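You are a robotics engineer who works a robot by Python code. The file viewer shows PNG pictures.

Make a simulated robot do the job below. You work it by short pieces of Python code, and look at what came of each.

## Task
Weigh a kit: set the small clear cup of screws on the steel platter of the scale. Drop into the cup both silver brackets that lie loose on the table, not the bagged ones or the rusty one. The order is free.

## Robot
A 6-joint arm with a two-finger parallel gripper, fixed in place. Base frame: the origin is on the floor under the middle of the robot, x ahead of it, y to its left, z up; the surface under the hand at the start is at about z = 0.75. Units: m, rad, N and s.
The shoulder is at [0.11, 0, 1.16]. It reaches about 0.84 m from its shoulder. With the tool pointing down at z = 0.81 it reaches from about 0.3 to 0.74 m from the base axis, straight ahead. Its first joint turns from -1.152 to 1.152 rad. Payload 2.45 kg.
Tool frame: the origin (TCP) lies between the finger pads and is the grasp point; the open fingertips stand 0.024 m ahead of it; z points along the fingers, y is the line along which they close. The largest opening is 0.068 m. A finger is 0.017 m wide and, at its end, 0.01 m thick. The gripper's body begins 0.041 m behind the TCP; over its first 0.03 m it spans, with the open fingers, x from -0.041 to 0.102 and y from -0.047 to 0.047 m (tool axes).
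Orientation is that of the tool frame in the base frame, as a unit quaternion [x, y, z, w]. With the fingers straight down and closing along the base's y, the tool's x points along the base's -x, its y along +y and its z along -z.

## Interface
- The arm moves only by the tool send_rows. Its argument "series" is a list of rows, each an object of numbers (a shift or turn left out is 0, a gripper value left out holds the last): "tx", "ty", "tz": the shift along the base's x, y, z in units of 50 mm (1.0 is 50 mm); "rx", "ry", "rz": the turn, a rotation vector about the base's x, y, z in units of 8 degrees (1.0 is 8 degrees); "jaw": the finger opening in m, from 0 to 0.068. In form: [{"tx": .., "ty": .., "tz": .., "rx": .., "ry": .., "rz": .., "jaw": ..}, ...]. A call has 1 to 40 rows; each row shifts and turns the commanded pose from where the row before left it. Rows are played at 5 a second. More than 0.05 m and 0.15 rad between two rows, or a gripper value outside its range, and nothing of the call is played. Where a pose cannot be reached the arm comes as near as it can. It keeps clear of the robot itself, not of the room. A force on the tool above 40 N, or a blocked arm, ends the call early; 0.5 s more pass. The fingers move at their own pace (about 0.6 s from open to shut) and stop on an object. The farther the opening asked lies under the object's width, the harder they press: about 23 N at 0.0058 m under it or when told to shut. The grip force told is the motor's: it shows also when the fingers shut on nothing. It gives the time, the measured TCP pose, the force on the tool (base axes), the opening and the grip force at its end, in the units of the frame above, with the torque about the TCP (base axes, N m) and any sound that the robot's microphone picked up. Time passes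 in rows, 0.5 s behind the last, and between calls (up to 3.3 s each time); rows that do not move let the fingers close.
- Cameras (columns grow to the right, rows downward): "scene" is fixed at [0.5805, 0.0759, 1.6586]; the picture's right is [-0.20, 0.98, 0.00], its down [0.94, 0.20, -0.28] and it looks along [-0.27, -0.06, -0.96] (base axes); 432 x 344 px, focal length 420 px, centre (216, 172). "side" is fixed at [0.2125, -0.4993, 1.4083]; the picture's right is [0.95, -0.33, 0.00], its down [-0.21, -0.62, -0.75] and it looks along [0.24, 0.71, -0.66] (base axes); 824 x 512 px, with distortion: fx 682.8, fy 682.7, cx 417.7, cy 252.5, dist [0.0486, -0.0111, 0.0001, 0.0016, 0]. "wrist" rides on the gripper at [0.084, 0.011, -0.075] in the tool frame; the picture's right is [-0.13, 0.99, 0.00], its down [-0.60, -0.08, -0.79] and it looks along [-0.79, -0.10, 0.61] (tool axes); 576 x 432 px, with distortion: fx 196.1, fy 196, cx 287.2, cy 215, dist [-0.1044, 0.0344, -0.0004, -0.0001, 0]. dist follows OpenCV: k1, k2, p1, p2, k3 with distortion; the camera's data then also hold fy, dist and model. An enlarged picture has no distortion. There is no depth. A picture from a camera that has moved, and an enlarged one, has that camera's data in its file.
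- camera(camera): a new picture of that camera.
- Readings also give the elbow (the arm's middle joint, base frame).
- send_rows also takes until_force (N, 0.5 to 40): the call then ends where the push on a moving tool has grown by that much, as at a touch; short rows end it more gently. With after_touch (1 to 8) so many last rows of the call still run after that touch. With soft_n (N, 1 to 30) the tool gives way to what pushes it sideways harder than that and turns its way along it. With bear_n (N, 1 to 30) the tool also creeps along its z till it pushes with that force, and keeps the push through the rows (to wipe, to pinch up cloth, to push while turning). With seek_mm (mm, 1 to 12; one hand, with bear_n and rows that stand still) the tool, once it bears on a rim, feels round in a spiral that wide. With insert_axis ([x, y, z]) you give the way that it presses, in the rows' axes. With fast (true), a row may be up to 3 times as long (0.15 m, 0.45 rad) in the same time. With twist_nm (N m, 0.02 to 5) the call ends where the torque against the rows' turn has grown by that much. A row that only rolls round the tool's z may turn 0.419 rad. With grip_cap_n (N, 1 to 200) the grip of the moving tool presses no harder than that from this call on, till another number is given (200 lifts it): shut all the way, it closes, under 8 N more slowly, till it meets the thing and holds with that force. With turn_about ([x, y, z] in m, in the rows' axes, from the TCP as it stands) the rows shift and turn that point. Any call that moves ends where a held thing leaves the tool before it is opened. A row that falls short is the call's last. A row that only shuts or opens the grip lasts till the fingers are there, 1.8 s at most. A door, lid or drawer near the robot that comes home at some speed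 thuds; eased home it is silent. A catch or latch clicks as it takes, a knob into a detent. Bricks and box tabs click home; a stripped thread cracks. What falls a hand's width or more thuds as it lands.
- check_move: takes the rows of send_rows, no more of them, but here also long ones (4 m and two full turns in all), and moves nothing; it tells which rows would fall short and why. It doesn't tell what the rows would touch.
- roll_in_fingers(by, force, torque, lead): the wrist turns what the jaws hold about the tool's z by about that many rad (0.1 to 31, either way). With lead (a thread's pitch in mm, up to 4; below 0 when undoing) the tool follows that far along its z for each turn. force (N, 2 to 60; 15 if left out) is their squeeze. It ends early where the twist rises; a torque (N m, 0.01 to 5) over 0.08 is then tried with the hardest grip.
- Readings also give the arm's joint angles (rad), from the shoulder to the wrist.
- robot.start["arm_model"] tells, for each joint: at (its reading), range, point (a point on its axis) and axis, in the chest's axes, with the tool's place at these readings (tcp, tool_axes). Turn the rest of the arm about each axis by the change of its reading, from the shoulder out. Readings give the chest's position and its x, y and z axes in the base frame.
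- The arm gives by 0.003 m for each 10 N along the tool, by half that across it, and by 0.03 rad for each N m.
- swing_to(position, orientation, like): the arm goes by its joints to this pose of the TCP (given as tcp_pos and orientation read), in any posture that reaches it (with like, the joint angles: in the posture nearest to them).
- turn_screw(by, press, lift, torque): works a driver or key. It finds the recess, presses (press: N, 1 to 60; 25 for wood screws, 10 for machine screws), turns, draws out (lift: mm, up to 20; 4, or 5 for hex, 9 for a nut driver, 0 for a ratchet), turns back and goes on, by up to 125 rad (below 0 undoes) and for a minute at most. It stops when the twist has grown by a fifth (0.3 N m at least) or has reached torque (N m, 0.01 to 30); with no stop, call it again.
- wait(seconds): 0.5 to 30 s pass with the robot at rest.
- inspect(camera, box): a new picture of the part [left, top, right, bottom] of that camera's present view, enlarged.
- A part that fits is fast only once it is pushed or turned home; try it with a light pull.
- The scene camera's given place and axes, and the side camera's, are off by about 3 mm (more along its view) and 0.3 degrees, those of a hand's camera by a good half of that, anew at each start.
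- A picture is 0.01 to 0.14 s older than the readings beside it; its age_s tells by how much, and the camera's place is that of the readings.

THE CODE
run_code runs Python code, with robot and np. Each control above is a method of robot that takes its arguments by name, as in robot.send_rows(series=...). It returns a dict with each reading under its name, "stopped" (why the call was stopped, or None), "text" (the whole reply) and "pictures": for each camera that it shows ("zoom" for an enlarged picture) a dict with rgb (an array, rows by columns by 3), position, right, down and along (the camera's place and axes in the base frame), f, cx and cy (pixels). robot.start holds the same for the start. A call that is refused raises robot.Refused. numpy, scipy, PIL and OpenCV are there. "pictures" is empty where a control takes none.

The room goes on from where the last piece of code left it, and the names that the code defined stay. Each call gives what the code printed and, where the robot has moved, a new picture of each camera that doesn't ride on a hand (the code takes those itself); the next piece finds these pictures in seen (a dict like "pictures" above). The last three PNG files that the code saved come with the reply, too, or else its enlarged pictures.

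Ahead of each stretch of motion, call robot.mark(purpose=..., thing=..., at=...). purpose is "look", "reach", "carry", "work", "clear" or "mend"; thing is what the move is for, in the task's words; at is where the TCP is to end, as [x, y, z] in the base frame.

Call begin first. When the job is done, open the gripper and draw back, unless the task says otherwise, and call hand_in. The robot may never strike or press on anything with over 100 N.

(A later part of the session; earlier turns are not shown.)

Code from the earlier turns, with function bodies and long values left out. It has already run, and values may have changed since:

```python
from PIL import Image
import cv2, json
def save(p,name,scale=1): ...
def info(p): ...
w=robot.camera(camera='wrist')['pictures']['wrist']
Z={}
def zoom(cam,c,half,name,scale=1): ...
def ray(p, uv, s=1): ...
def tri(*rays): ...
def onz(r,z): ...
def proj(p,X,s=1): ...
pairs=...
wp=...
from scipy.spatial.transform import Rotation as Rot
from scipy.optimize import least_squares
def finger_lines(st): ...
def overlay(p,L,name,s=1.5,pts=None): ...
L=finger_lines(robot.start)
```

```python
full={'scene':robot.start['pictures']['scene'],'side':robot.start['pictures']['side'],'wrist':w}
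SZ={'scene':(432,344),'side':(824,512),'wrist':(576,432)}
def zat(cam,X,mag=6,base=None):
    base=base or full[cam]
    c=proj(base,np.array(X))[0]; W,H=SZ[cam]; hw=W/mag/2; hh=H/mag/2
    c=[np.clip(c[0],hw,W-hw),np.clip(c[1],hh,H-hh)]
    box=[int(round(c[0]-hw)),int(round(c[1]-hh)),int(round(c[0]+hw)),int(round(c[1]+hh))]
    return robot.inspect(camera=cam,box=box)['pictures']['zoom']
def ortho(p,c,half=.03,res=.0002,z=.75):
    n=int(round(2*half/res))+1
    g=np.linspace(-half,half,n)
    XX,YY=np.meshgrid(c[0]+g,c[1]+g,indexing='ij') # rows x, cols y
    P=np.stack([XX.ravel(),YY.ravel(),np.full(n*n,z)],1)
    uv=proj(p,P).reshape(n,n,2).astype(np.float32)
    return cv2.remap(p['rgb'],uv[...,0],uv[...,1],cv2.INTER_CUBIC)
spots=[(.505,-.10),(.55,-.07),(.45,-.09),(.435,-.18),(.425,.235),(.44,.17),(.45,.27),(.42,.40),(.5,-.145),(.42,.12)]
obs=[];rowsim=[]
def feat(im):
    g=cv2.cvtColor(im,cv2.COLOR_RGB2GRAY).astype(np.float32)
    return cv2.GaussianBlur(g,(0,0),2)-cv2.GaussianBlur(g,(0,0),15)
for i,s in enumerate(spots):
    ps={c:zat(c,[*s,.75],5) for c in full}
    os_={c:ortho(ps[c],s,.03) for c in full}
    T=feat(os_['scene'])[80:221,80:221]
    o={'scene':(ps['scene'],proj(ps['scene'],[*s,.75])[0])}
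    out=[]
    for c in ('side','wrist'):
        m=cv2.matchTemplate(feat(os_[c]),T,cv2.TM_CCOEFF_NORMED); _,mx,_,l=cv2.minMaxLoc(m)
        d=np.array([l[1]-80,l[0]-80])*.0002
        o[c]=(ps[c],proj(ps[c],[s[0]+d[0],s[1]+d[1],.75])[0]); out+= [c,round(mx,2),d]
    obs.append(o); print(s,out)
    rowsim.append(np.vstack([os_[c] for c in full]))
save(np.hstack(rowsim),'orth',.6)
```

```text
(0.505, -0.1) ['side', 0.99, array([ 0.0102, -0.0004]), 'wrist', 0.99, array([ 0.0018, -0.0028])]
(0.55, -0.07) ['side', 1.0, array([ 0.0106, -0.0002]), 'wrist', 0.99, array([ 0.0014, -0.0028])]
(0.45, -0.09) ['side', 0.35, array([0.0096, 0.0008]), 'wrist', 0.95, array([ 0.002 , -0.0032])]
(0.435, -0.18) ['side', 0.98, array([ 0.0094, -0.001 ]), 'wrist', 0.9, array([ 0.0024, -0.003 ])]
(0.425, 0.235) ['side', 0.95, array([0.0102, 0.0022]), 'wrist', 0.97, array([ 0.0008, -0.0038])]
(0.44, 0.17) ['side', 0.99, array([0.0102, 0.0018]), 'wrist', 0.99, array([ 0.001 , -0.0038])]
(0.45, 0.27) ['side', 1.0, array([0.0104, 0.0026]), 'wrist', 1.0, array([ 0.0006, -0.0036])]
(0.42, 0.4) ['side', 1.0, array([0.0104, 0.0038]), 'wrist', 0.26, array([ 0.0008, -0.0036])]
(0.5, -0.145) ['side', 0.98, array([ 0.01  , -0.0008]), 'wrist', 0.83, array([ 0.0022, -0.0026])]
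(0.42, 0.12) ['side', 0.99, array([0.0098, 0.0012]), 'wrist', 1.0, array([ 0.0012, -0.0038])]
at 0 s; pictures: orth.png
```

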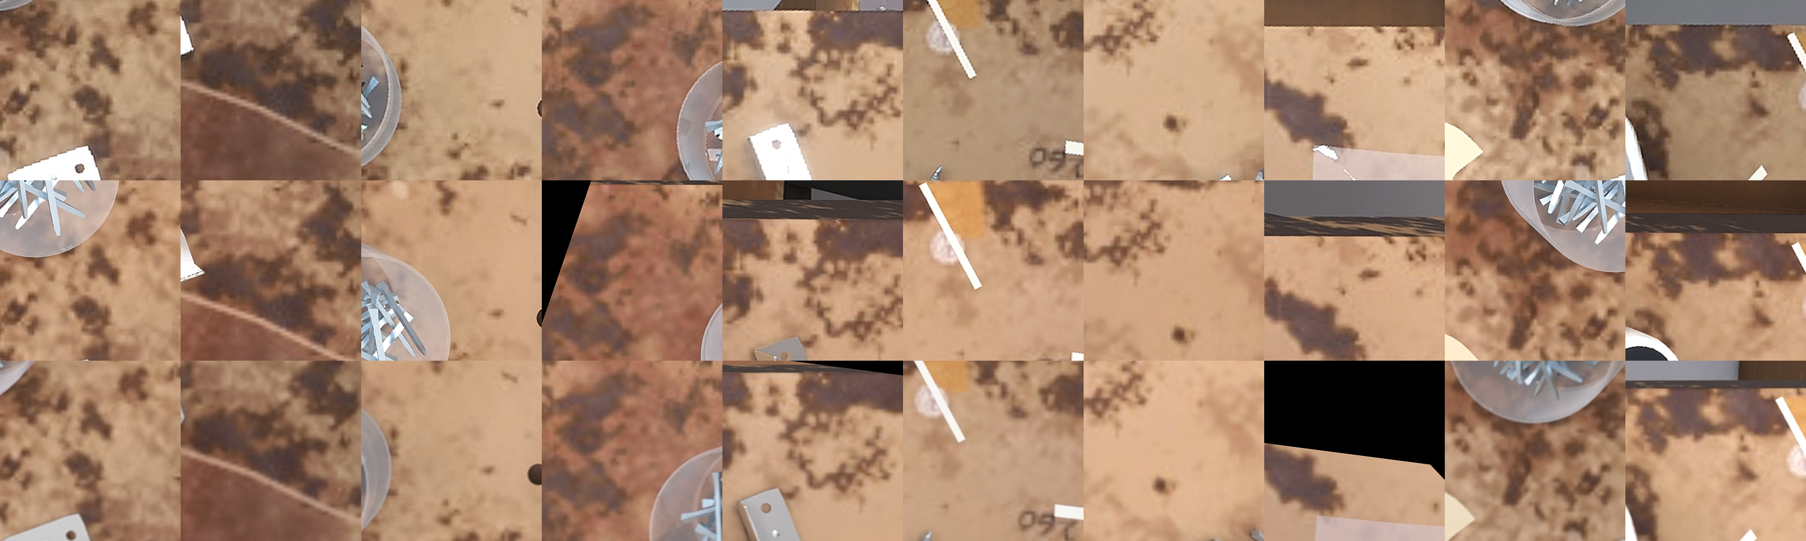

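```python
def corr(p,x):
    R=np.stack([p['right'],p['down'],p['along']],1)
    q=dict(p); q['position']=p['position']+R@x[:3]; R2=R@Rot.from_rotvec(x[3:]).as_matrix()
    q['right'],q['down'],q['along']=R2.T; return q
st=robot.start; R0=Rot.from_quat(st['orientation']).as_matrix(); t0=np.array(st['tcp_pos'])
tipP=t0+R0@[0,.0339,.024]; tipM=t0+R0@[0,-.0339,.024]
# measured shifts (in scaled px) of the inner tip-edge middles
fobs=[('side',Z['side_g'],1.5,1,(38,-27)),('side',Z['side_g'],1.5,-1,(43,-22)),('wrist',Z['w_g'],2,1,(-15,-3)),('wrist',Z['w_g'],2,-1,(-25,-1)),('scene',Z['sc_g'],2,1,(21,-6)),('scene',Z['sc_g'],2,-1,(11,-9))]
fobs=[(c,p,sg,proj(p,tipP if sg>0 else tipM)[0]+np.array(d)/s,t0,R0,.0339) for c,p,s,sg,d in fobs]
cams=['scene','side','wrist']
tobs=[[(c,p,uv) for c,(p,uv) in o.items() if (i,c) not in [(2,'side'),(7,'wrist')]] for i,o in enumerate(obs)]
def solve(zprior=(.75,.004)):
    def res(x):
        C={c:x[6*i:6*i+6] for i,c in enumerate(cams)}; z=x[18]; ex=x[19]; dz=x[20]; P=x[21:].reshape(-1,2); r=[]
        for c in cams:
            k=.6 if c=='wrist' else 1
            r+=list(C[c]/(k*np.array([.003,.003,.005,.005,.005,.005])))
        r+=[(z-zprior[0])/zprior[1],ex/.001,dz/.0005]
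        for o,xy in zip(tobs,P):
            X=np.array([*xy,z])
            for c,p,uv in o:
                q=corr(p,C[c]); oo,d=ray(q,uv); r+=list(np.cross(X-oo,d)/.0002)
        for c,p,sg,uv,t,R,hw in fobs:
            X=t+R@[0,sg*(hw+ex),.024+dz]; oo,d=ray(corr(p,C[c]),uv); r+=list(np.cross(X-oo,d)/.0005)
        return np.array(r)
    x0=np.r_[np.zeros(18),.75,0,0,np.array([onz(ray(o[0][1],o[0][2]),.75)[:2] for o in tobs]).ravel()]
    s=least_squares(res,x0,x_scale=.001)
    sd=np.sqrt(np.diag(np.linalg.inv(s.jac.T@s.jac)))
    print('cost',s.cost,len(s.fun)); print(s.x[:18].reshape(3,6)); print('z',s.x[18:21],sd[18:23])
    return {c:s.x[6*i:6*i+6] for i,c in enumerate(cams)},s.x[18]
C,zt=solve()
B={}
for k,(n,s,d) in pairs.items():
    X,e=tri(ray(corr(Z['sc_'+n],C['scene']),s,2),ray(corr(Z['side_'+n],C['side']),d,1.5),ray(corr(Z['w_'+n],C['wrist']),wp[k],1.5)); B[k]=X; print(k,X,np.array(e))
# cup rim
rim={'side':(Z['side_cup'],1.5,[(388,320),(590,151),(848,365),(645,538),(440,200),(780,222),(800,475),(470,485)]),
'scene':(Z['sc_cup'],2,[(236,350),(420,164),(420,522),(290,222),(540,212),(292,474)]),
'wrist':(Z['w_cup'],1.5,[(269,270),(500,506),(320,407),(400,477),(300,190),(365,163),(592,400)])}
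bot={'side':(Z['side_cup'],1.5,[(610,637),(500,607),(720,612),(420,535),(780,560)]),'scene':(Z['sc_cup'],2,[(611,370),(440,535),(562,485),(598,430)]),'wrist':(Z['w_cup'],1.5,[(420,128),(500,152),(570,220),(612,335)])}
def fitcirc(D,x0):
    def res(x):
        return [np.linalg.norm(onz(ray(corr(p,C[c]),uv,s),x[2])[:2]-x[:2])-x[3] for c,(p,s,U) in D.items() for uv in U]
    s=least_squares(res,x0,x_scale=.001); print(s.x,np.abs(s.fun).max()); return s.x
rimc=fitcirc(rim,[.45,-.13,.78,.026]); botc=fitcirc(bot,[.45,-.13,.75,.025])
zoom('side',(520,312),105,'side_sc',1.5); zoom('scene',(210,268),65,'sc_sc',2); zoom('wrist',(300,105),85,'w_sc',1.5)
```

```text
cost 5.153598666281294 123
[[-0.002  -0.0003 -0.0005 -0.0023 -0.0003 -0.0032]
 [-0.0014  0.001   0.0025 -0.003  -0.0057 -0.0005]
 [ 0.0027  0.0002 -0.0009 -0.0019 -0.0017 -0.0004]]
z [0.7502 0.0008 0.    ] [0.0017 0.0003 0.0005 0.0007 0.0008]
b1h1 [ 0.5339 -0.1046  0.7508] [0.0001 0.0001 0.0001]
b1h2 [ 0.5402 -0.1218  0.7509] [0.0001 0.     0.0001]
b1c [ 0.537  -0.1131  0.7509] [0.0001 0.     0.0001]
b1f1 [ 0.5399 -0.0967  0.7557] [0.0005 0.0002 0.0003]
b1f2 [ 0.5496 -0.1237  0.756 ] [0.0001 0.0002 0.0002]
b2h1 [0.4448 0.2214 0.7508] [0.0001 0.0001 0.    ]
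b2h2 [0.4619 0.2282 0.7508] [0. 0. 0.]
b2c [0.4533 0.2249 0.7507] [0. 0. 0.]
b2f1 [0.4431 0.2121 0.7561] [0.0001 0.0001 0.0002]
b2f2 [0.4698 0.2227 0.756 ] [0.0003 0.0002 0.0003]
[ 0.4561 -0.1329  0.7743  0.0267] 0.000687259284465988
[ 0.4561 -0.1328  0.7509  0.0251] 0.00031374221773699737
side_sc [415, 247, 625, 377] 3.94 times; it has an f, cx and cy of its own 2688.2 11.6 21.5 (511, 824, 3)
sc_sc [145, 216, 275, 320] 3.31 times; it has an f, cx and cy of its own 1389.5 235.8 -145.5 (344, 432, 3)
w_sc [215, 41, 385, 169] 3.07 times; it has an f, cx and cy of its own 601.6 244.9 577.2 (435, 576, 3)
at 0 s; pictures: side_sc.png, sc_sc.png, w_sc.png
```

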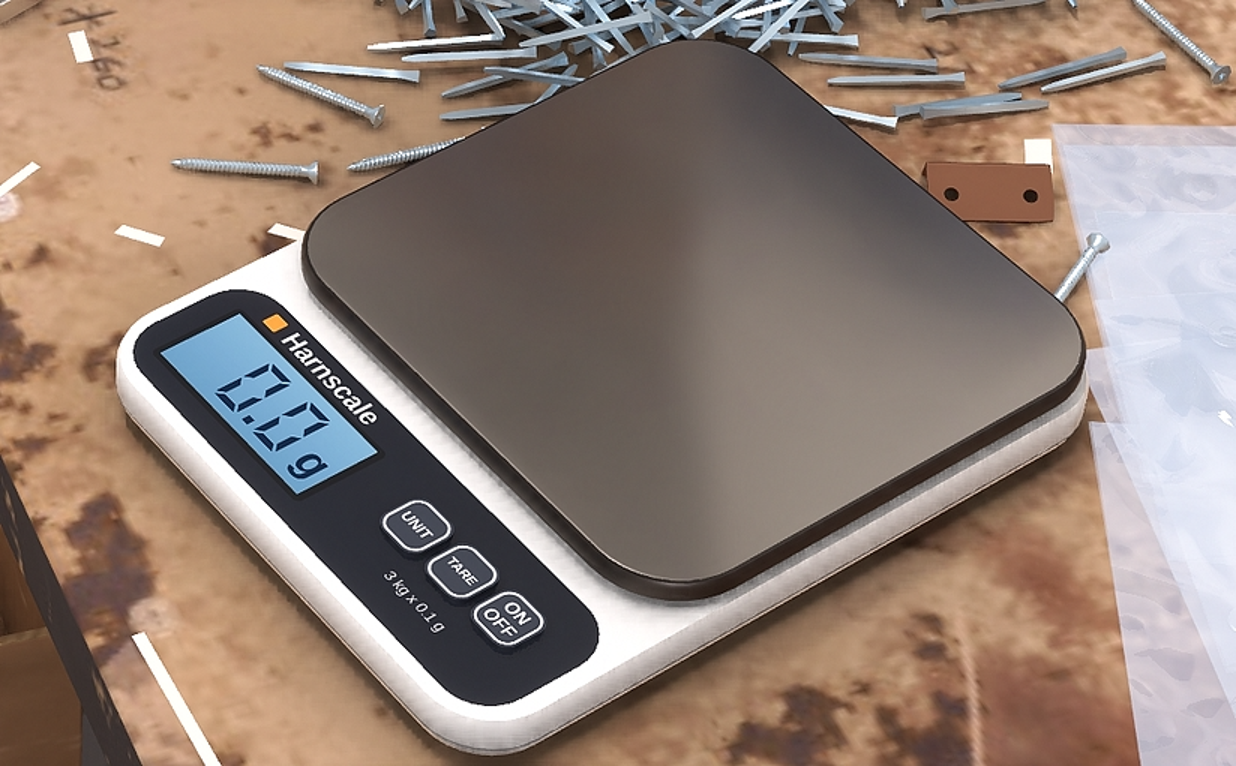

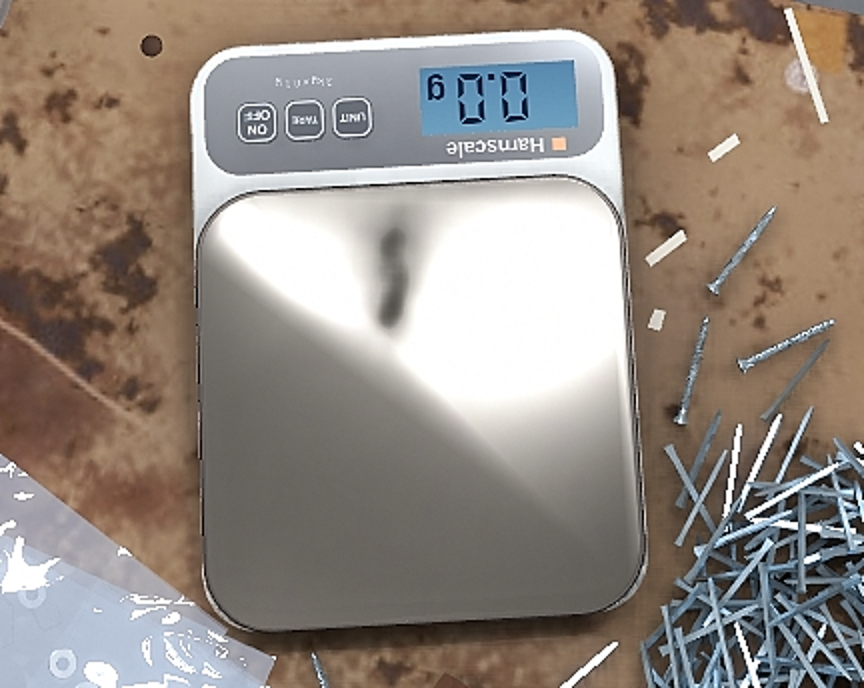

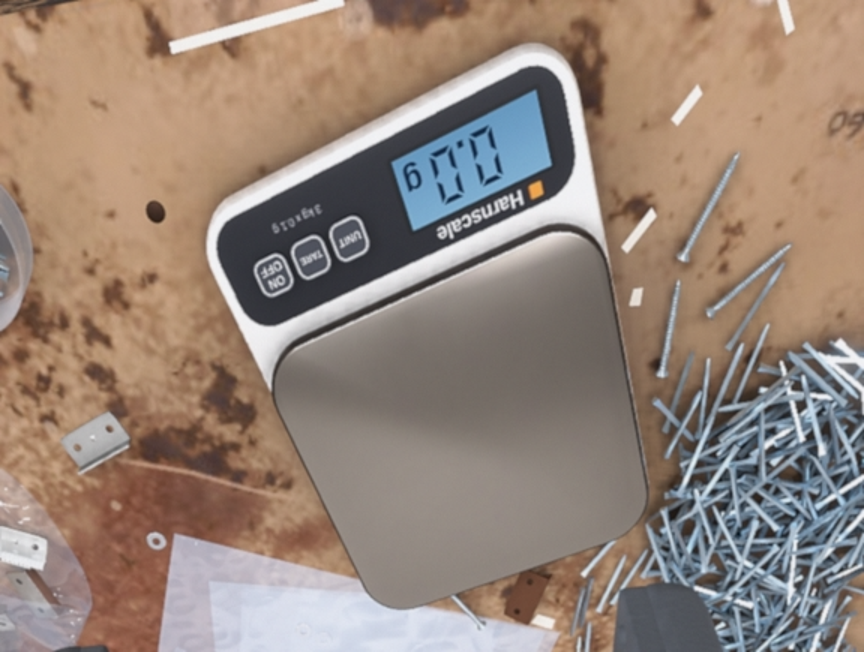

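```python
# edges: 0 near(-u),1 far(+u),2 right(-v),3 left(+v)
E={'side':(Z['side_sc'],1.5,[(0,(340,297)),(0,(580,534)),(2,(760,560)),(2,(1040,397)),(1,(790,78)),(1,(1040,284)),(3,(350,196)),(3,(640,56))]),
'scene':(Z['sc_sc'],2,[(0,(280,192)),(0,(540,179)),(1,(290,627)),(1,(560,615)),(2,(202,270)),(2,(206,560)),(3,(623,250)),(3,(641,540))]),
'wrist':(Z['w_sc'],1.5,[(0,(320,333)),(0,(520,241)),(1,(440,599)),(1,(600,545)),(2,(285,421)),(2,(355,570)),(3,(611,290)),(3,(644,470))])}
def res(x):
    u=np.array([np.cos(x[3]),np.sin(x[3])]);v=np.array([-u[1],u[0]]);r=[]
    for c,(p,s,U) in E.items():
        for k,uv in U:
            P=onz(ray(corr(p,C[c]),uv,s),x[2])[:2]-x[:2]
            r.append([P@u+x[4],P@u-x[4],P@v+x[5],P@v-x[5]][k])
    return r
s=least_squares(res,[.55,.04,.775,.25,.07,.07]); plat=s.x; print(plat,np.abs(s.fun).max())
for n in ('b1','b2'):
    d=B[n+'h2']-B[n+'h1']; print(n,np.degrees(np.arctan2(d[1],d[0])),np.linalg.norm(B[n+'f2']-B[n+'f1']))
for n,U in (('b1',[(472,268),(367,330),(420,295)]),('b2',[(488,183),(489,386),(493,285)])):
    print(n,[onz(ray(corr(Z['w_'+n],C['wrist']),uv,1.5),.7508) for uv in U])
# highest screws in cup
for a_,b_,c_ in [((367,425),(740,330),(452,437)),((431,482),(742,245),(527,457)),((531,425),(588,200),(563,367)),((407,214),(497,438),(346,226)),((446,206),(466,348),(384,219))]:
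    X,e=tri(ray(corr(Z['sc_cup'],C['scene']),a_,2),ray(corr(Z['side_cup'],C['side']),b_,1.5),ray(corr(Z['w_cup'],C['wrist']),c_,1.5)); print(X,np.array(e))
save(ortho(corr(full['scene'],C['scene']),(.5,.03),.3,.0006),'o1')
save(ortho(corr(full['wrist'],C['wrist']),(.5,.03),.5,.001),'o2')
```

```text
[0.5514 0.051  0.7753 0.259  0.0655 0.0664] 0.0011005177373799163
b1 -70.05562591359535 0.028696683566058055
b2 21.66226156153493 0.028764184800691425
b1 [array([ 0.5266, -0.1018,  0.7508]), array([ 0.5361, -0.128 ,  0.7508]), array([ 0.5305, -0.1143,  0.7508])]
b2 [array([0.4382, 0.2255, 0.7508]), array([0.4642, 0.2359, 0.7508]), array([0.451 , 0.2313, 0.7508])]
[ 0.4701 -0.1369  0.7752] [0.0002 0.0001 0.0002]
[ 0.476  -0.1255  0.7737] [0.0001 0.0002 0.0003]
[ 0.4634 -0.1131  0.7715] [0.0013 0.0011 0.0001]
[ 0.4377 -0.1398  0.773 ] [0.0001 0.     0.0002]
[ 0.4366 -0.1315  0.7793] [0.0015 0.0005 0.0014]
at 0 s; pictures: o1.png, o2.png
```

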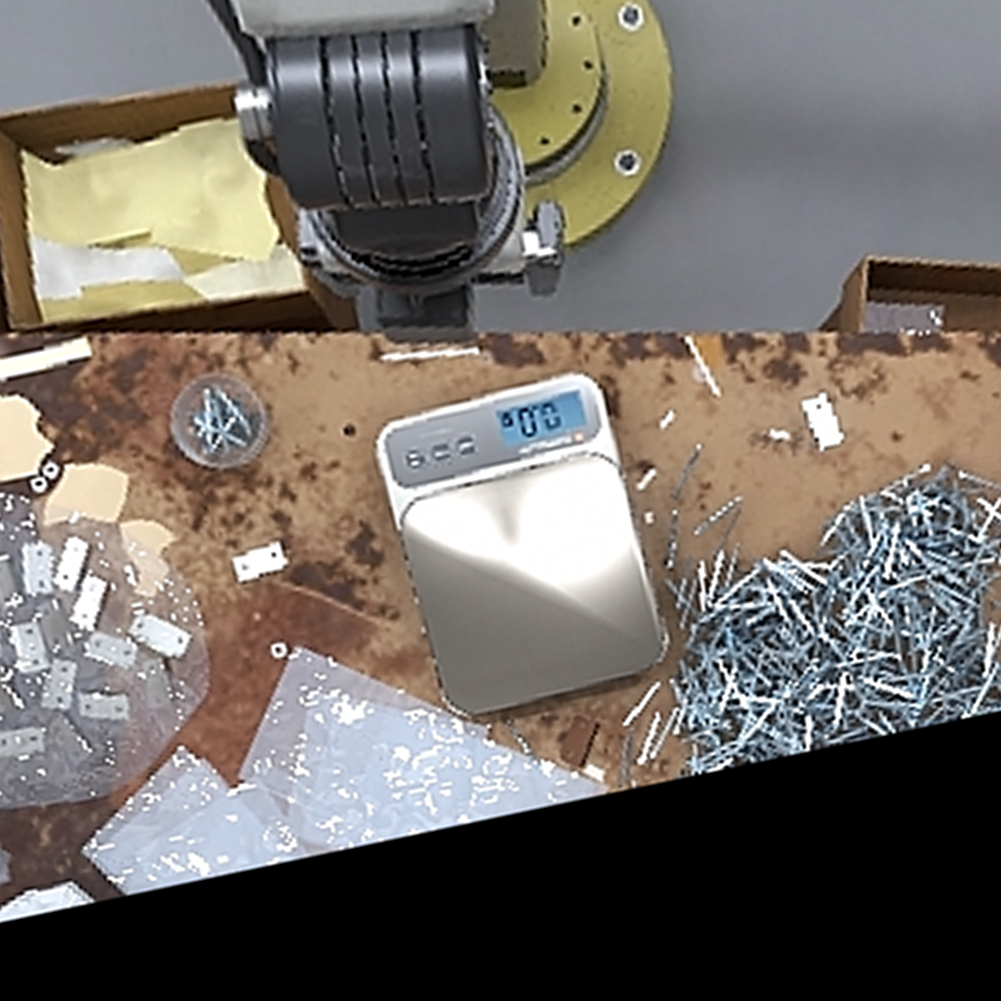

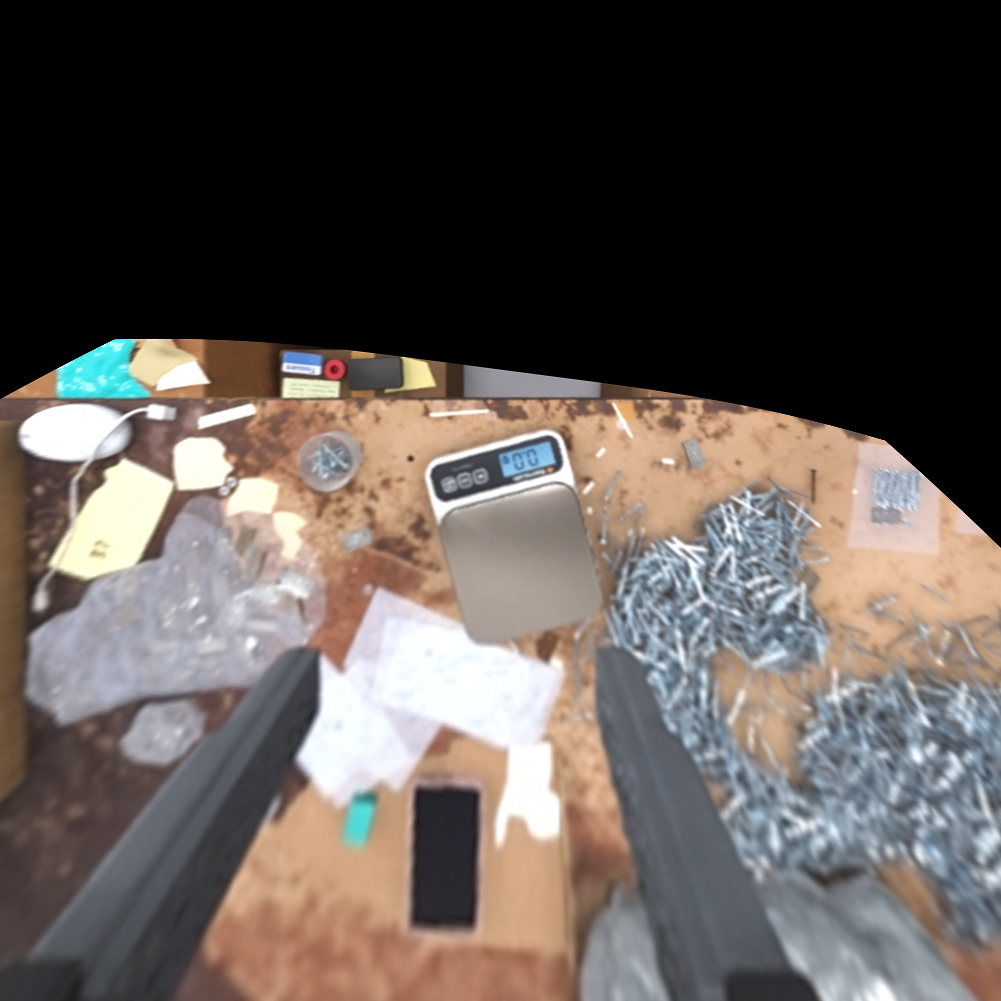

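```python
cur=robot.start
def yaw_of(st):
    R=Rot.from_quat(st['orientation']).as_matrix(); return np.degrees(np.arctan2(-R[0,1],R[1,1]))
def Rdown(yaw): return Rot.from_euler('z',yaw,degrees=True)*Rot.from_quat([0,1,0,0])
def bez(P,n=400):
    from math import comb
    P=np.array(P,float); k=len(P)-1; t=np.linspace(0,1,n)[:,None]
    return sum(comb(k,i)*t**i*(1-t)**(k-i)*P[i] for i in range(k+1))
def plan(ctrl,yaw,jaw=None,vmax=.04,n=None,turn=(0,.8),jw=(0,.7),start=None):
    st=start or cur
    P=bez([st['tcp_pos']]+list(ctrl)); s=np.r_[0,np.cumsum(np.linalg.norm(np.diff(P,axis=0),axis=1))]
    rv=(Rdown(yaw)*Rot.from_quat(st['orientation']).inv()).as_rotvec()
    if n is None: n=int(max(3,np.ceil(s[-1]*1.57/vmax),np.ceil(np.linalg.norm(rv)*1.57/.135/(turn[1]-turn[0]))))
    t=np.linspace(0,1,n+1); ease=lambda t:(1-np.cos(np.pi*np.clip(t,0,1)))/2
    Q=np.stack([np.interp(ease(t)*s[-1],s,P[:,i]) for i in range(3)],1)
    f=ease((t-turn[0])/(turn[1]-turn[0])); rows=[]
    for i in range(n):
        d=(Q[i+1]-Q[i])/.05; r=np.degrees(rv*(f[i+1]-f[i]))/8
        row=dict(zip(('tx','ty','tz','rx','ry','rz'),map(float,[*d,*r])))
        if jaw is not None and t[i+1]>=jw[0]: row['jaw']=float(jaw)
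        rows.append(row)
    return rows,Q
def go(rows,**k):
    global cur
    cur=robot.send_rows(series=rows,**k); print(cur['text'].split('joint angles')[0].replace('\n','; '),'| stopped',cur['stopped'],'| yaw',round(yaw_of(cur),1),[l for l in cur['text'].split('\n') if 'sound' in l.lower() or 'hear' in l.lower()]); return cur
cup=np.array([.4561,-.1329,.780])
rows,Q=plan([[.45,-.125,1.0],cup+[0,0,.15],cup],0,jaw=.068)
print(Q); print(robot.check_move(series=rows)['text'])
```

```text
[[ 0.4352  0.0227  1.0692]
 [ 0.4356  0.0192  1.0675]
 [ 0.4366  0.0088  1.0625]
 [ 0.4383 -0.0077  1.0539]
 [ 0.4407 -0.0292  1.0413]
 [ 0.4435 -0.0539  1.0241]
 [ 0.4466 -0.0792  1.0013]
 [ 0.4497 -0.1012  0.9724]
 [ 0.4523 -0.117   0.9386]
 [ 0.4541 -0.1259  0.9033]
 [ 0.4552 -0.1303  0.8694]
 [ 0.4557 -0.132   0.8392]
 [ 0.456  -0.1327  0.8142]
 [ 0.4561 -0.1329  0.7955]
 [ 0.4561 -0.1329  0.7839]
 [ 0.4561 -0.1329  0.78  ]]
every row is in reach
at 0 s; pictures: scene, side
```

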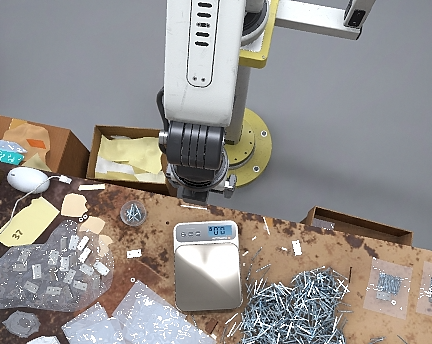

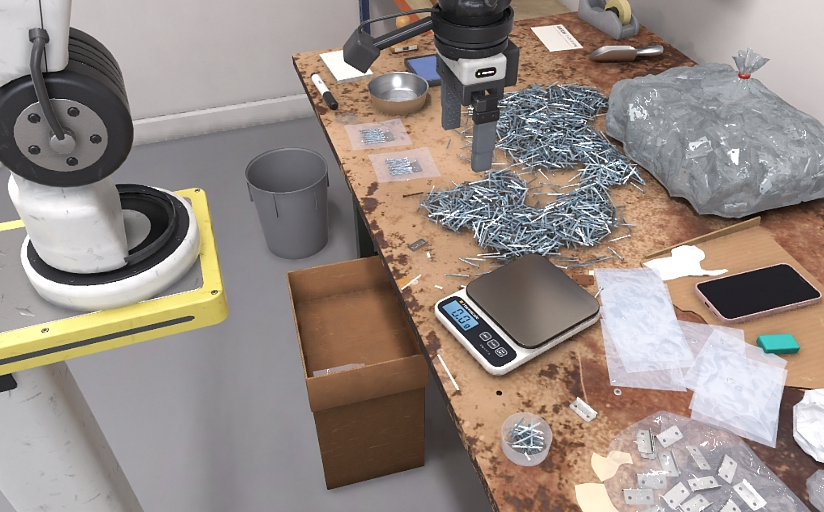

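```python
robot.mark(purpose='reach',thing='small clear cup of screws',at=cup.tolist())
go(rows)
st_cup=cur
def look(X,tag,mag_w=2.5,mag_s=5):
    wf=robot.camera(camera='wrist')['pictures']['wrist']
    pw=zat('wrist',X,mag_w,wf); ps=zat('side',X,mag_s)
    Z['w_'+tag]=pw; Z['s_'+tag]=ps; Z['wf_'+tag]=wf
    return corr(pw,C['wrist']),corr(ps,C['side'])
def circ(c,r,n=24):
    a=np.linspace(0,2*np.pi,n,endpoint=False); return np.array(c)+r*np.stack([np.cos(a),np.sin(a),0*a],1)
pw,ps=look([.4561,-.1329,.765],'cup2',2)
pts=np.vstack([circ(rimc[:3],rimc[3]),circ(botc[:3],botc[3])])
overlay(pw,finger_lines(cur),'o1',2,pts); overlay(ps,finger_lines(cur),'o2',1.5,pts)
```

```text
t: 3.5; tcp_pos: [0.4562, -0.1341, 0.7803]; orientation: [0.0, 1.0, 0.0, 0.0]; force: [-0.5, -0.6, 0.6]; moment: [-0.02, 0.02, 0.0]; gripper_width: 0.0678; grasp_force: 0.1;  | stopped None | yaw -0.0 []
at 4 s; pictures: scene, side, o1.png, o2.png
```

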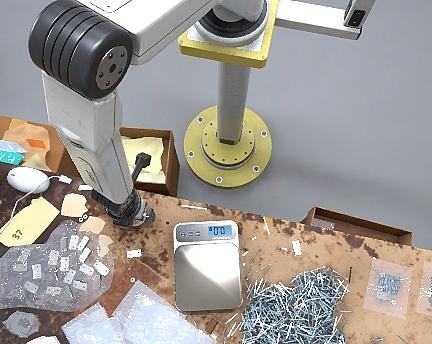

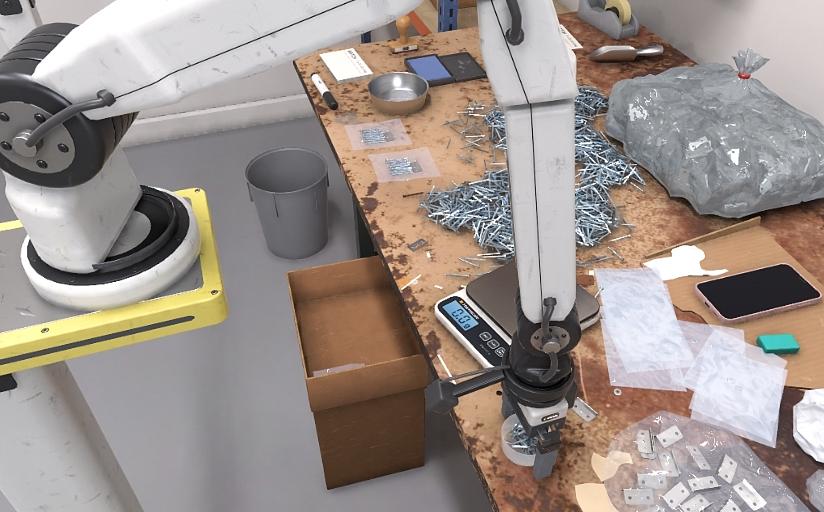

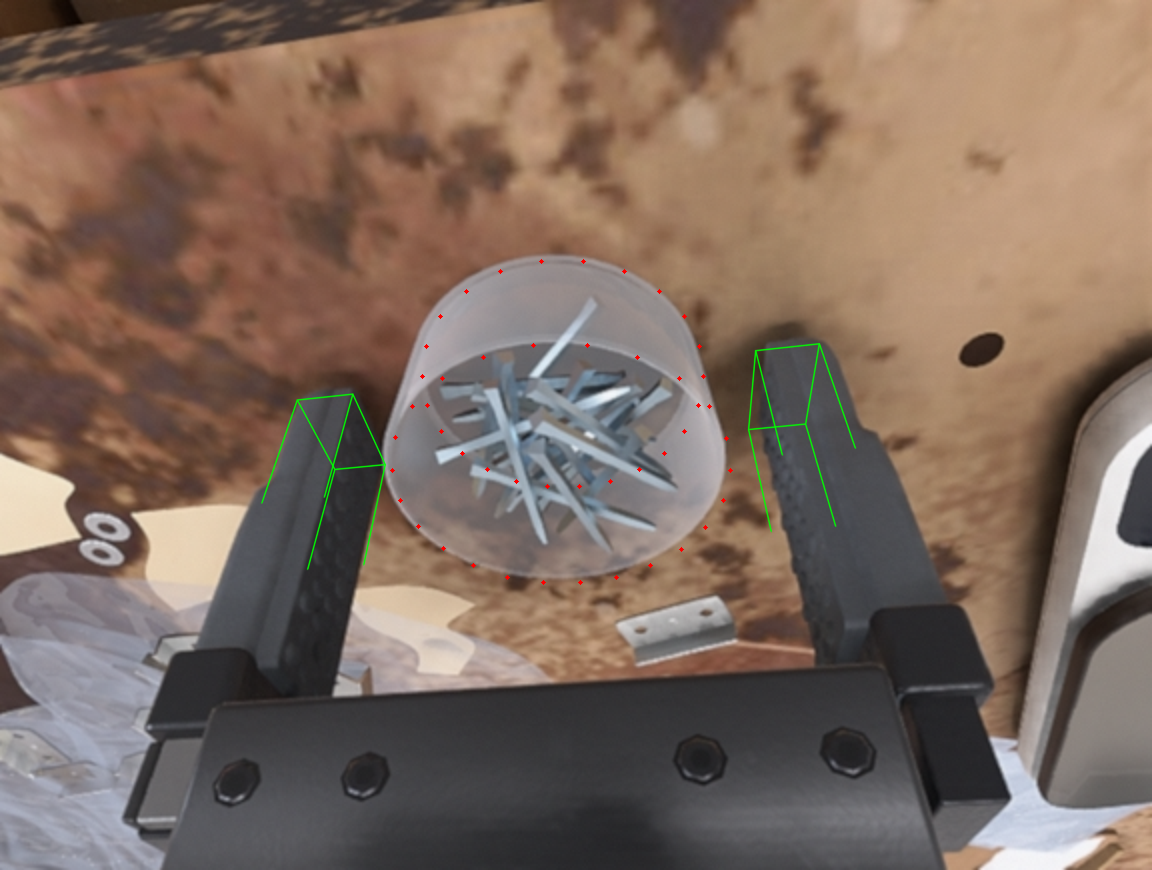

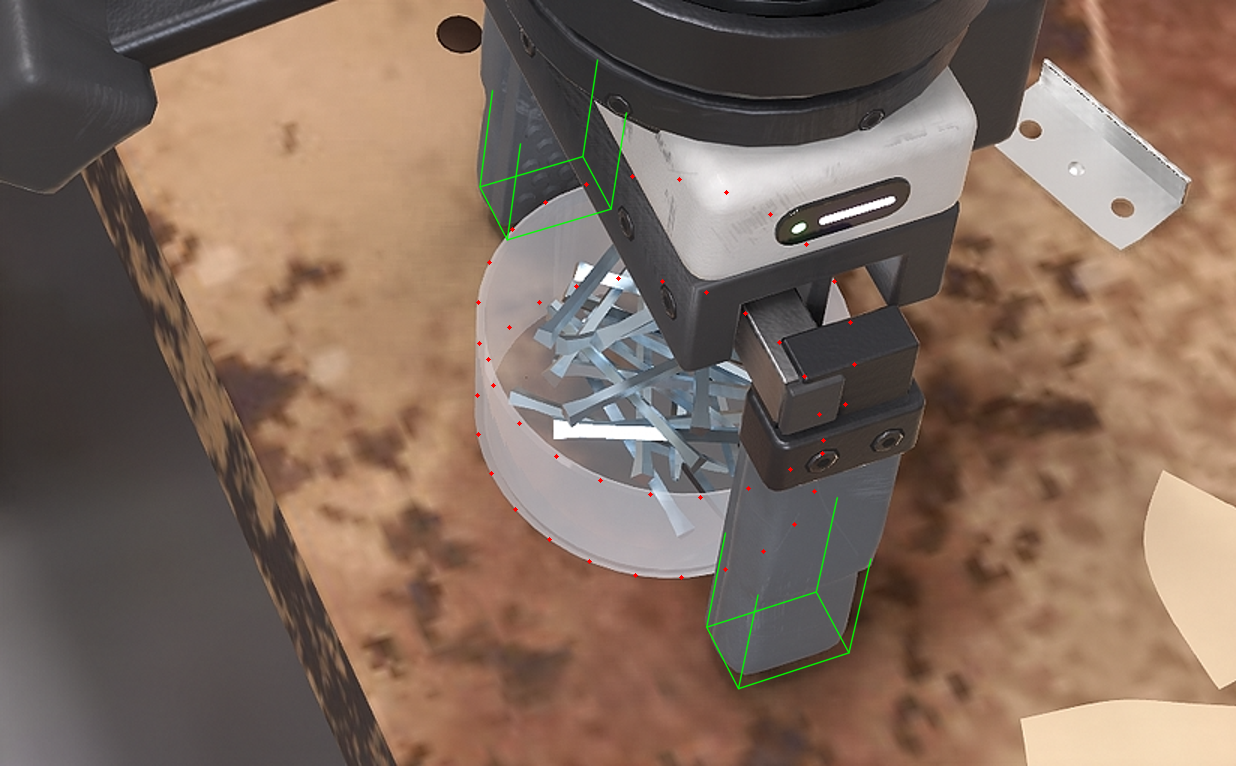

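```python
def addspots(spots,wf,ref,zt_=None):
    # ref: list of (cam,picture) taken before
    for s in spots:
        pwz=zat('wrist',[*s,.75],3,wf)
        T=feat(ortho(corr(pwz,C['wrist']),s,.02,z=zt))[55:146,55:146]
        o=[('wrist',pwz,proj(corr(pwz,C['wrist']),[*s,zt])[0])]; out=[]
        for c,p in ref:
            m=cv2.matchTemplate(feat(ortho(corr(p,C[c]),s,.02,z=zt)),T,cv2.TM_CCOEFF_NORMED); _,mx,_,l=cv2.minMaxLoc(m)
            d=np.array([l[1]-55,l[0]-55])*.0002; out+=[c,round(mx,2),d]
            if mx>.85 and np.abs(d).max()<.004: o.append((c,p,proj(corr(p,C[c]),[s[0]+d[0],s[1]+d[1],zt])[0]))
        print(s,out)
        if len(o)>1: tobs.append(o)
addspots([(.418,-.135),(.425,-.10),(.428,-.17),(.502,-.115)],Z['wf_cup2'],[('scene',Z['sc_cup']),('side',Z['side_cup']),('wrist',Z['w_cup'])])
C,zt=solve()
def rebr():
    for k,(n,s,d) in pairs.items():
        X,e=tri(ray(corr(Z['sc_'+n],C['scene']),s,2),ray(corr(Z['side_'+n],C['side']),d,1.5),ray(corr(Z['w_'+n],C['wrist']),wp[k],1.5)); B[k]=X
    print(B['b1c'],B['b2c'])
rebr()
robot.mark(purpose='reach',thing='small clear cup of screws',at=cup.tolist())
go([{'jaw':0.0},{}],grip_cap_n=10)
pw,ps=look([.4561,-.1329,.765],'cup3',2); save(pw,'o1',1.5)
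```

```text
(0.418, -0.135) ['scene', 0.96, array([0.001 , 0.0006]), 'side', 1.0, array([0.001 , 0.0006]), 'wrist', 0.37, array([0.0024, 0.0002])]
(0.425, -0.1) ['scene', 0.99, array([0.001 , 0.0008]), 'side', 0.99, array([0.001 , 0.0008]), 'wrist', 0.43, array([0.0018, 0.0008])]
(0.428, -0.17) ['scene', 0.94, array([0.0012, 0.0002]), 'side', 0.35, array([-0.011, -0.001]), 'wrist', 0.97, array([0.001 , 0.0004])]
(0.502, -0.115) ['scene', 0.26, array([-0.0088,  0.0092]), 'side', 0.62, array([0.0014, 0.001 ]), 'wrist', 0.62, array([0.0014, 0.0014])]
cost 6.024191299359617 150
[[-0.0018 -0.0001 -0.002  -0.0017 -0.0006 -0.0024]
 [-0.0019  0.0008  0.0003 -0.0038 -0.0053  0.0005]
 [ 0.003   0.0005 -0.0009 -0.0006 -0.0029 -0.0006]]
z [0.7491 0.0008 0.    ] [0.0009 0.0002 0.0005 0.0006 0.0004]
[ 0.537  -0.1138  0.7497] [0.4533 0.2253 0.7496]
t: 4.8; tcp_pos: [0.4562, -0.1342, 0.7803]; orientation: [0.0, 1.0, 0.0, 0.0]; force: [-0.8, 0.4, 0.3]; mean force: [0.2, 0.01, -0.24]; moment: [0.02, 0.01, 0.0]; gripper_width: 0.0528; grasp_force: 8.4;  | stopped None | yaw -0.0 []
at 5 s; pictures: scene, side, o1.png
```

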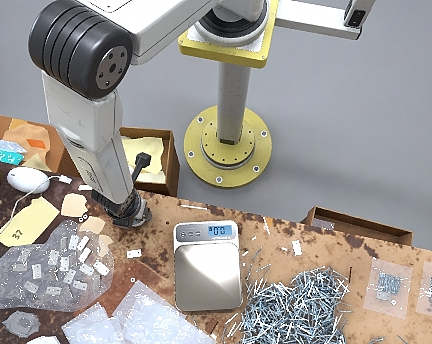

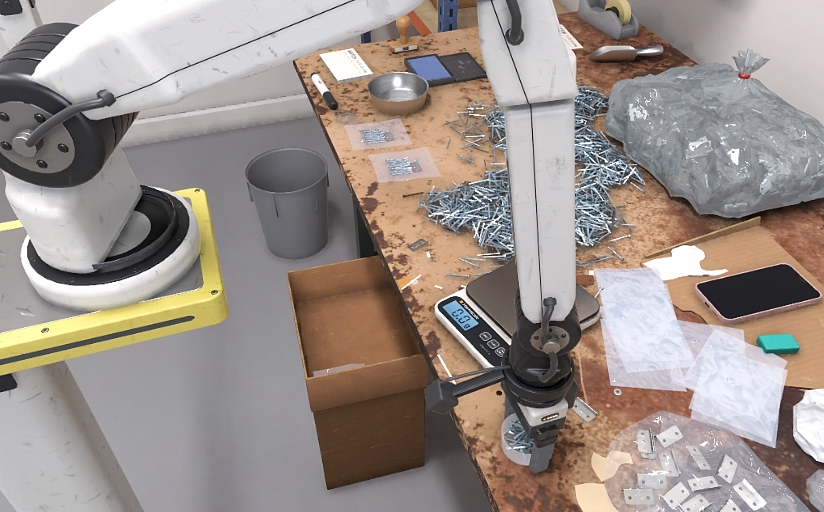

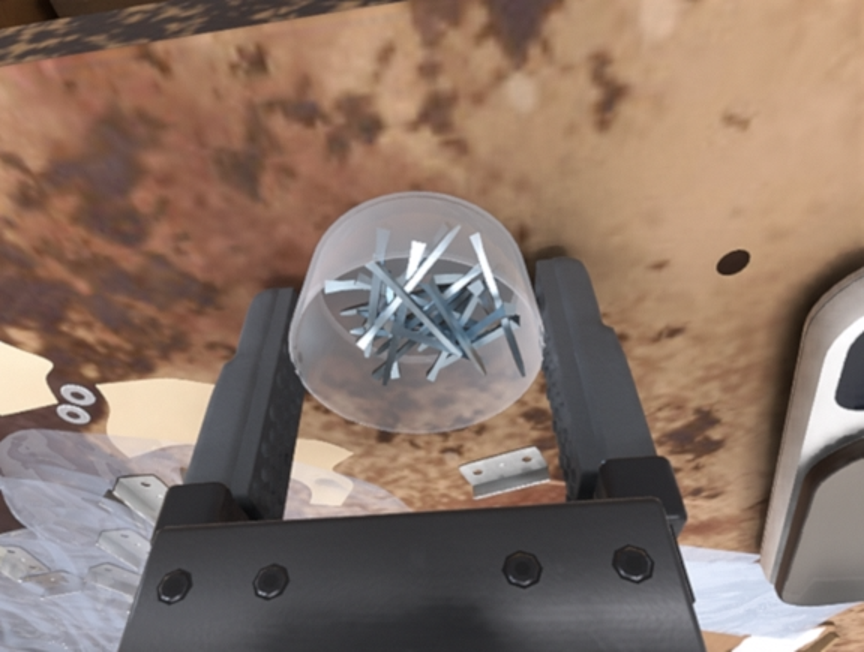

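```python
pl=np.array([.5514,.051,.8054])
robot.mark(purpose='carry',thing='small clear cup of screws',at=pl.tolist())
p0=np.array(cur['tcp_pos'])
rows,Q=plan([p0+[0,0,.11],pl+[0,0,.08],pl+[0,0,.003]],0,vmax=.03); print(Q)
go(rows)
if cur['stopped'] is None and cur['gripper_width']>.048:
    go([{'tz':-.025}]*4,until_force=1.5)
pw,ps=look([.5514,.051,.785],'cup4',1.6,3.5); save(pw,'o1',1.5); save(ps,'o2',1.2)
```

```text
[[ 0.4562 -0.1342  0.7803]
 [ 0.4562 -0.1342  0.7834]
 [ 0.4566 -0.1334  0.7923]
 [ 0.4582 -0.1302  0.8065]
 [ 0.4625 -0.122   0.8236]
 [ 0.4701 -0.1072  0.8403]
 [ 0.4807 -0.0866  0.8534]
 [ 0.4932 -0.0623  0.8616]
 [ 0.5064 -0.0365  0.8647]
 [ 0.5195 -0.0112  0.863 ]
 [ 0.5313  0.0119  0.8567]
 [ 0.541   0.0307  0.8464]
 [ 0.5475  0.0435  0.8332]
 [ 0.5506  0.0494  0.8203]
 [ 0.5513  0.0509  0.8115]
 [ 0.5514  0.051   0.8084]]
t: 8.1; tcp_pos: [0.5516, 0.0525, 0.8088]; orientation: [0.0, 1.0, -0.001, 0.0]; force: [0.8, -0.5, -0.9]; moment: [-0.02, 0.02, -0.01]; gripper_width: 0.053; grasp_force: 8.7;  | stopped None | yaw -0.0 []
t: 9.4; tcp_pos: [0.5508, 0.0531, 0.8057]; orientation: [0.0, 1.0, -0.001, 0.0]; force: [-1.2, -0.4, 0.2]; moment: [0.02, 0.0, 0.01]; gripper_width: 0.0528; grasp_force: 8.5;  | stopped stopped in row 4: the force on the tool changed by as much as was asked; the commanded pose now lies on the row's line, as far along as the tool got | yaw -0.0 []
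at 9 s; pictures: scene, side, o1.png, o2.png
```

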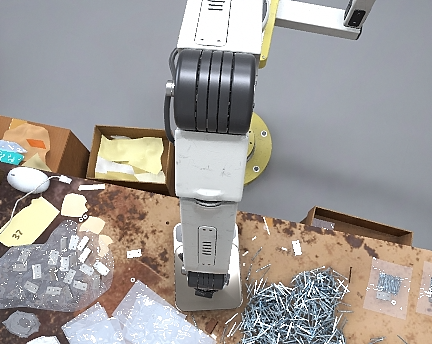

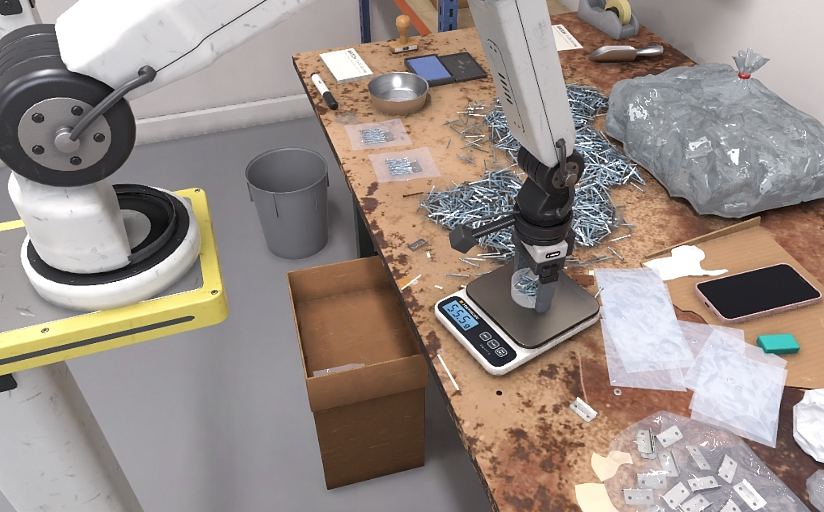

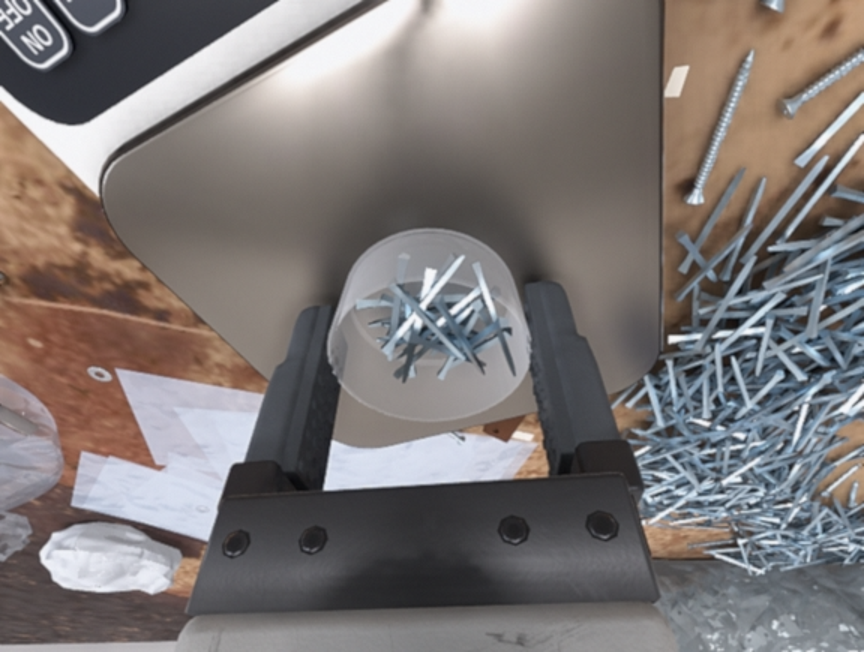

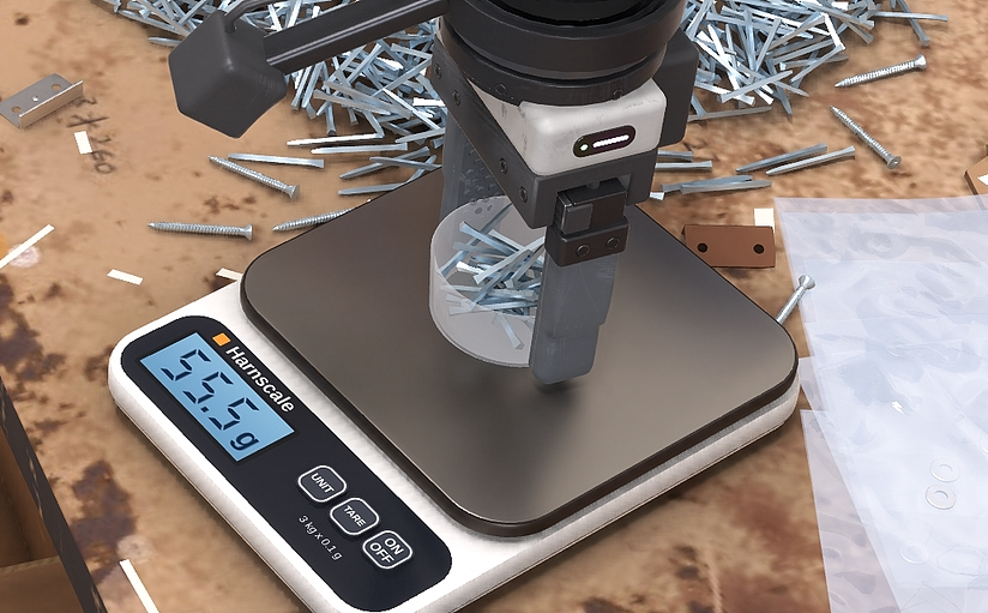

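```python
cupxy=np.array(cur['tcp_pos'][:2])
p0=np.array(cur['tcp_pos']); up=p0+[0,0,.034]
robot.mark(purpose='clear',thing='small clear cup of screws',at=up.tolist())
rows,Q=plan([up],0,n=3)
go([{'jaw':.068}]+rows)
g1=np.array([*(B['b1c'][:2]+.003*np.array([np.cos(np.radians(20)),np.sin(np.radians(20))])),.7745])
p0=np.array(cur['tcp_pos'])
rows,Q=plan([p0+[0,-.05,.025],g1+[0,0,.10],g1+[0,0,.05],g1+[0,0,.006]],20,jaw=.042,vmax=.035,jw=(.35,1)); print(Q)
robot.mark(purpose='reach',thing='first loose silver bracket',at=g1.tolist())
go(rows)
pw,ps=look(B['b1c'],'b1a',3,6)
pts=[B[k] for k in B if k.startswith('b1')]
overlay(pw,finger_lines(cur),'o1',2,pts); overlay(ps,finger_lines(cur),'o2',1.2,pts)
save(zat('side',[.52,.045,.785],4),'o3',1.2)
```

```text
t: 10.9; tcp_pos: [0.5504, 0.0518, 0.8389]; orientation: [0.0, 1.0, -0.001, 0.0]; force: [0.7, -0.1, -0.7]; moment: [0.01, -0.01, -0.01]; gripper_width: 0.0679; grasp_force: 0.1;  | stopped None | yaw -0.0 []
[[ 0.5504  0.0518  0.8389]
 [ 0.5504  0.047   0.8412]
 [ 0.55    0.0326  0.8466]
 [ 0.5489  0.0094  0.8527]
 [ 0.5471 -0.0205  0.8568]
 [ 0.5447 -0.0539  0.8559]
 [ 0.5422 -0.0857  0.8459]
 [ 0.5404 -0.1061  0.8244]
 [ 0.5399 -0.1121  0.8012]
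 [ 0.5398 -0.1128  0.7858]
 [ 0.5398 -0.1128  0.7805]]
t: 13.3; tcp_pos: [0.5403, -0.1137, 0.7806]; orientation: [-0.173, 0.985, 0.003, -0.002]; force: [0.0, 0.9, 0.3]; moment: [-0.01, 0.0, 0.0]; gripper_width: 0.0421; grasp_force: 0.1;  | stopped None | yaw 19.9 []
at 13 s; pictures: scene, side, o1.png, o2.png, o3.png
```

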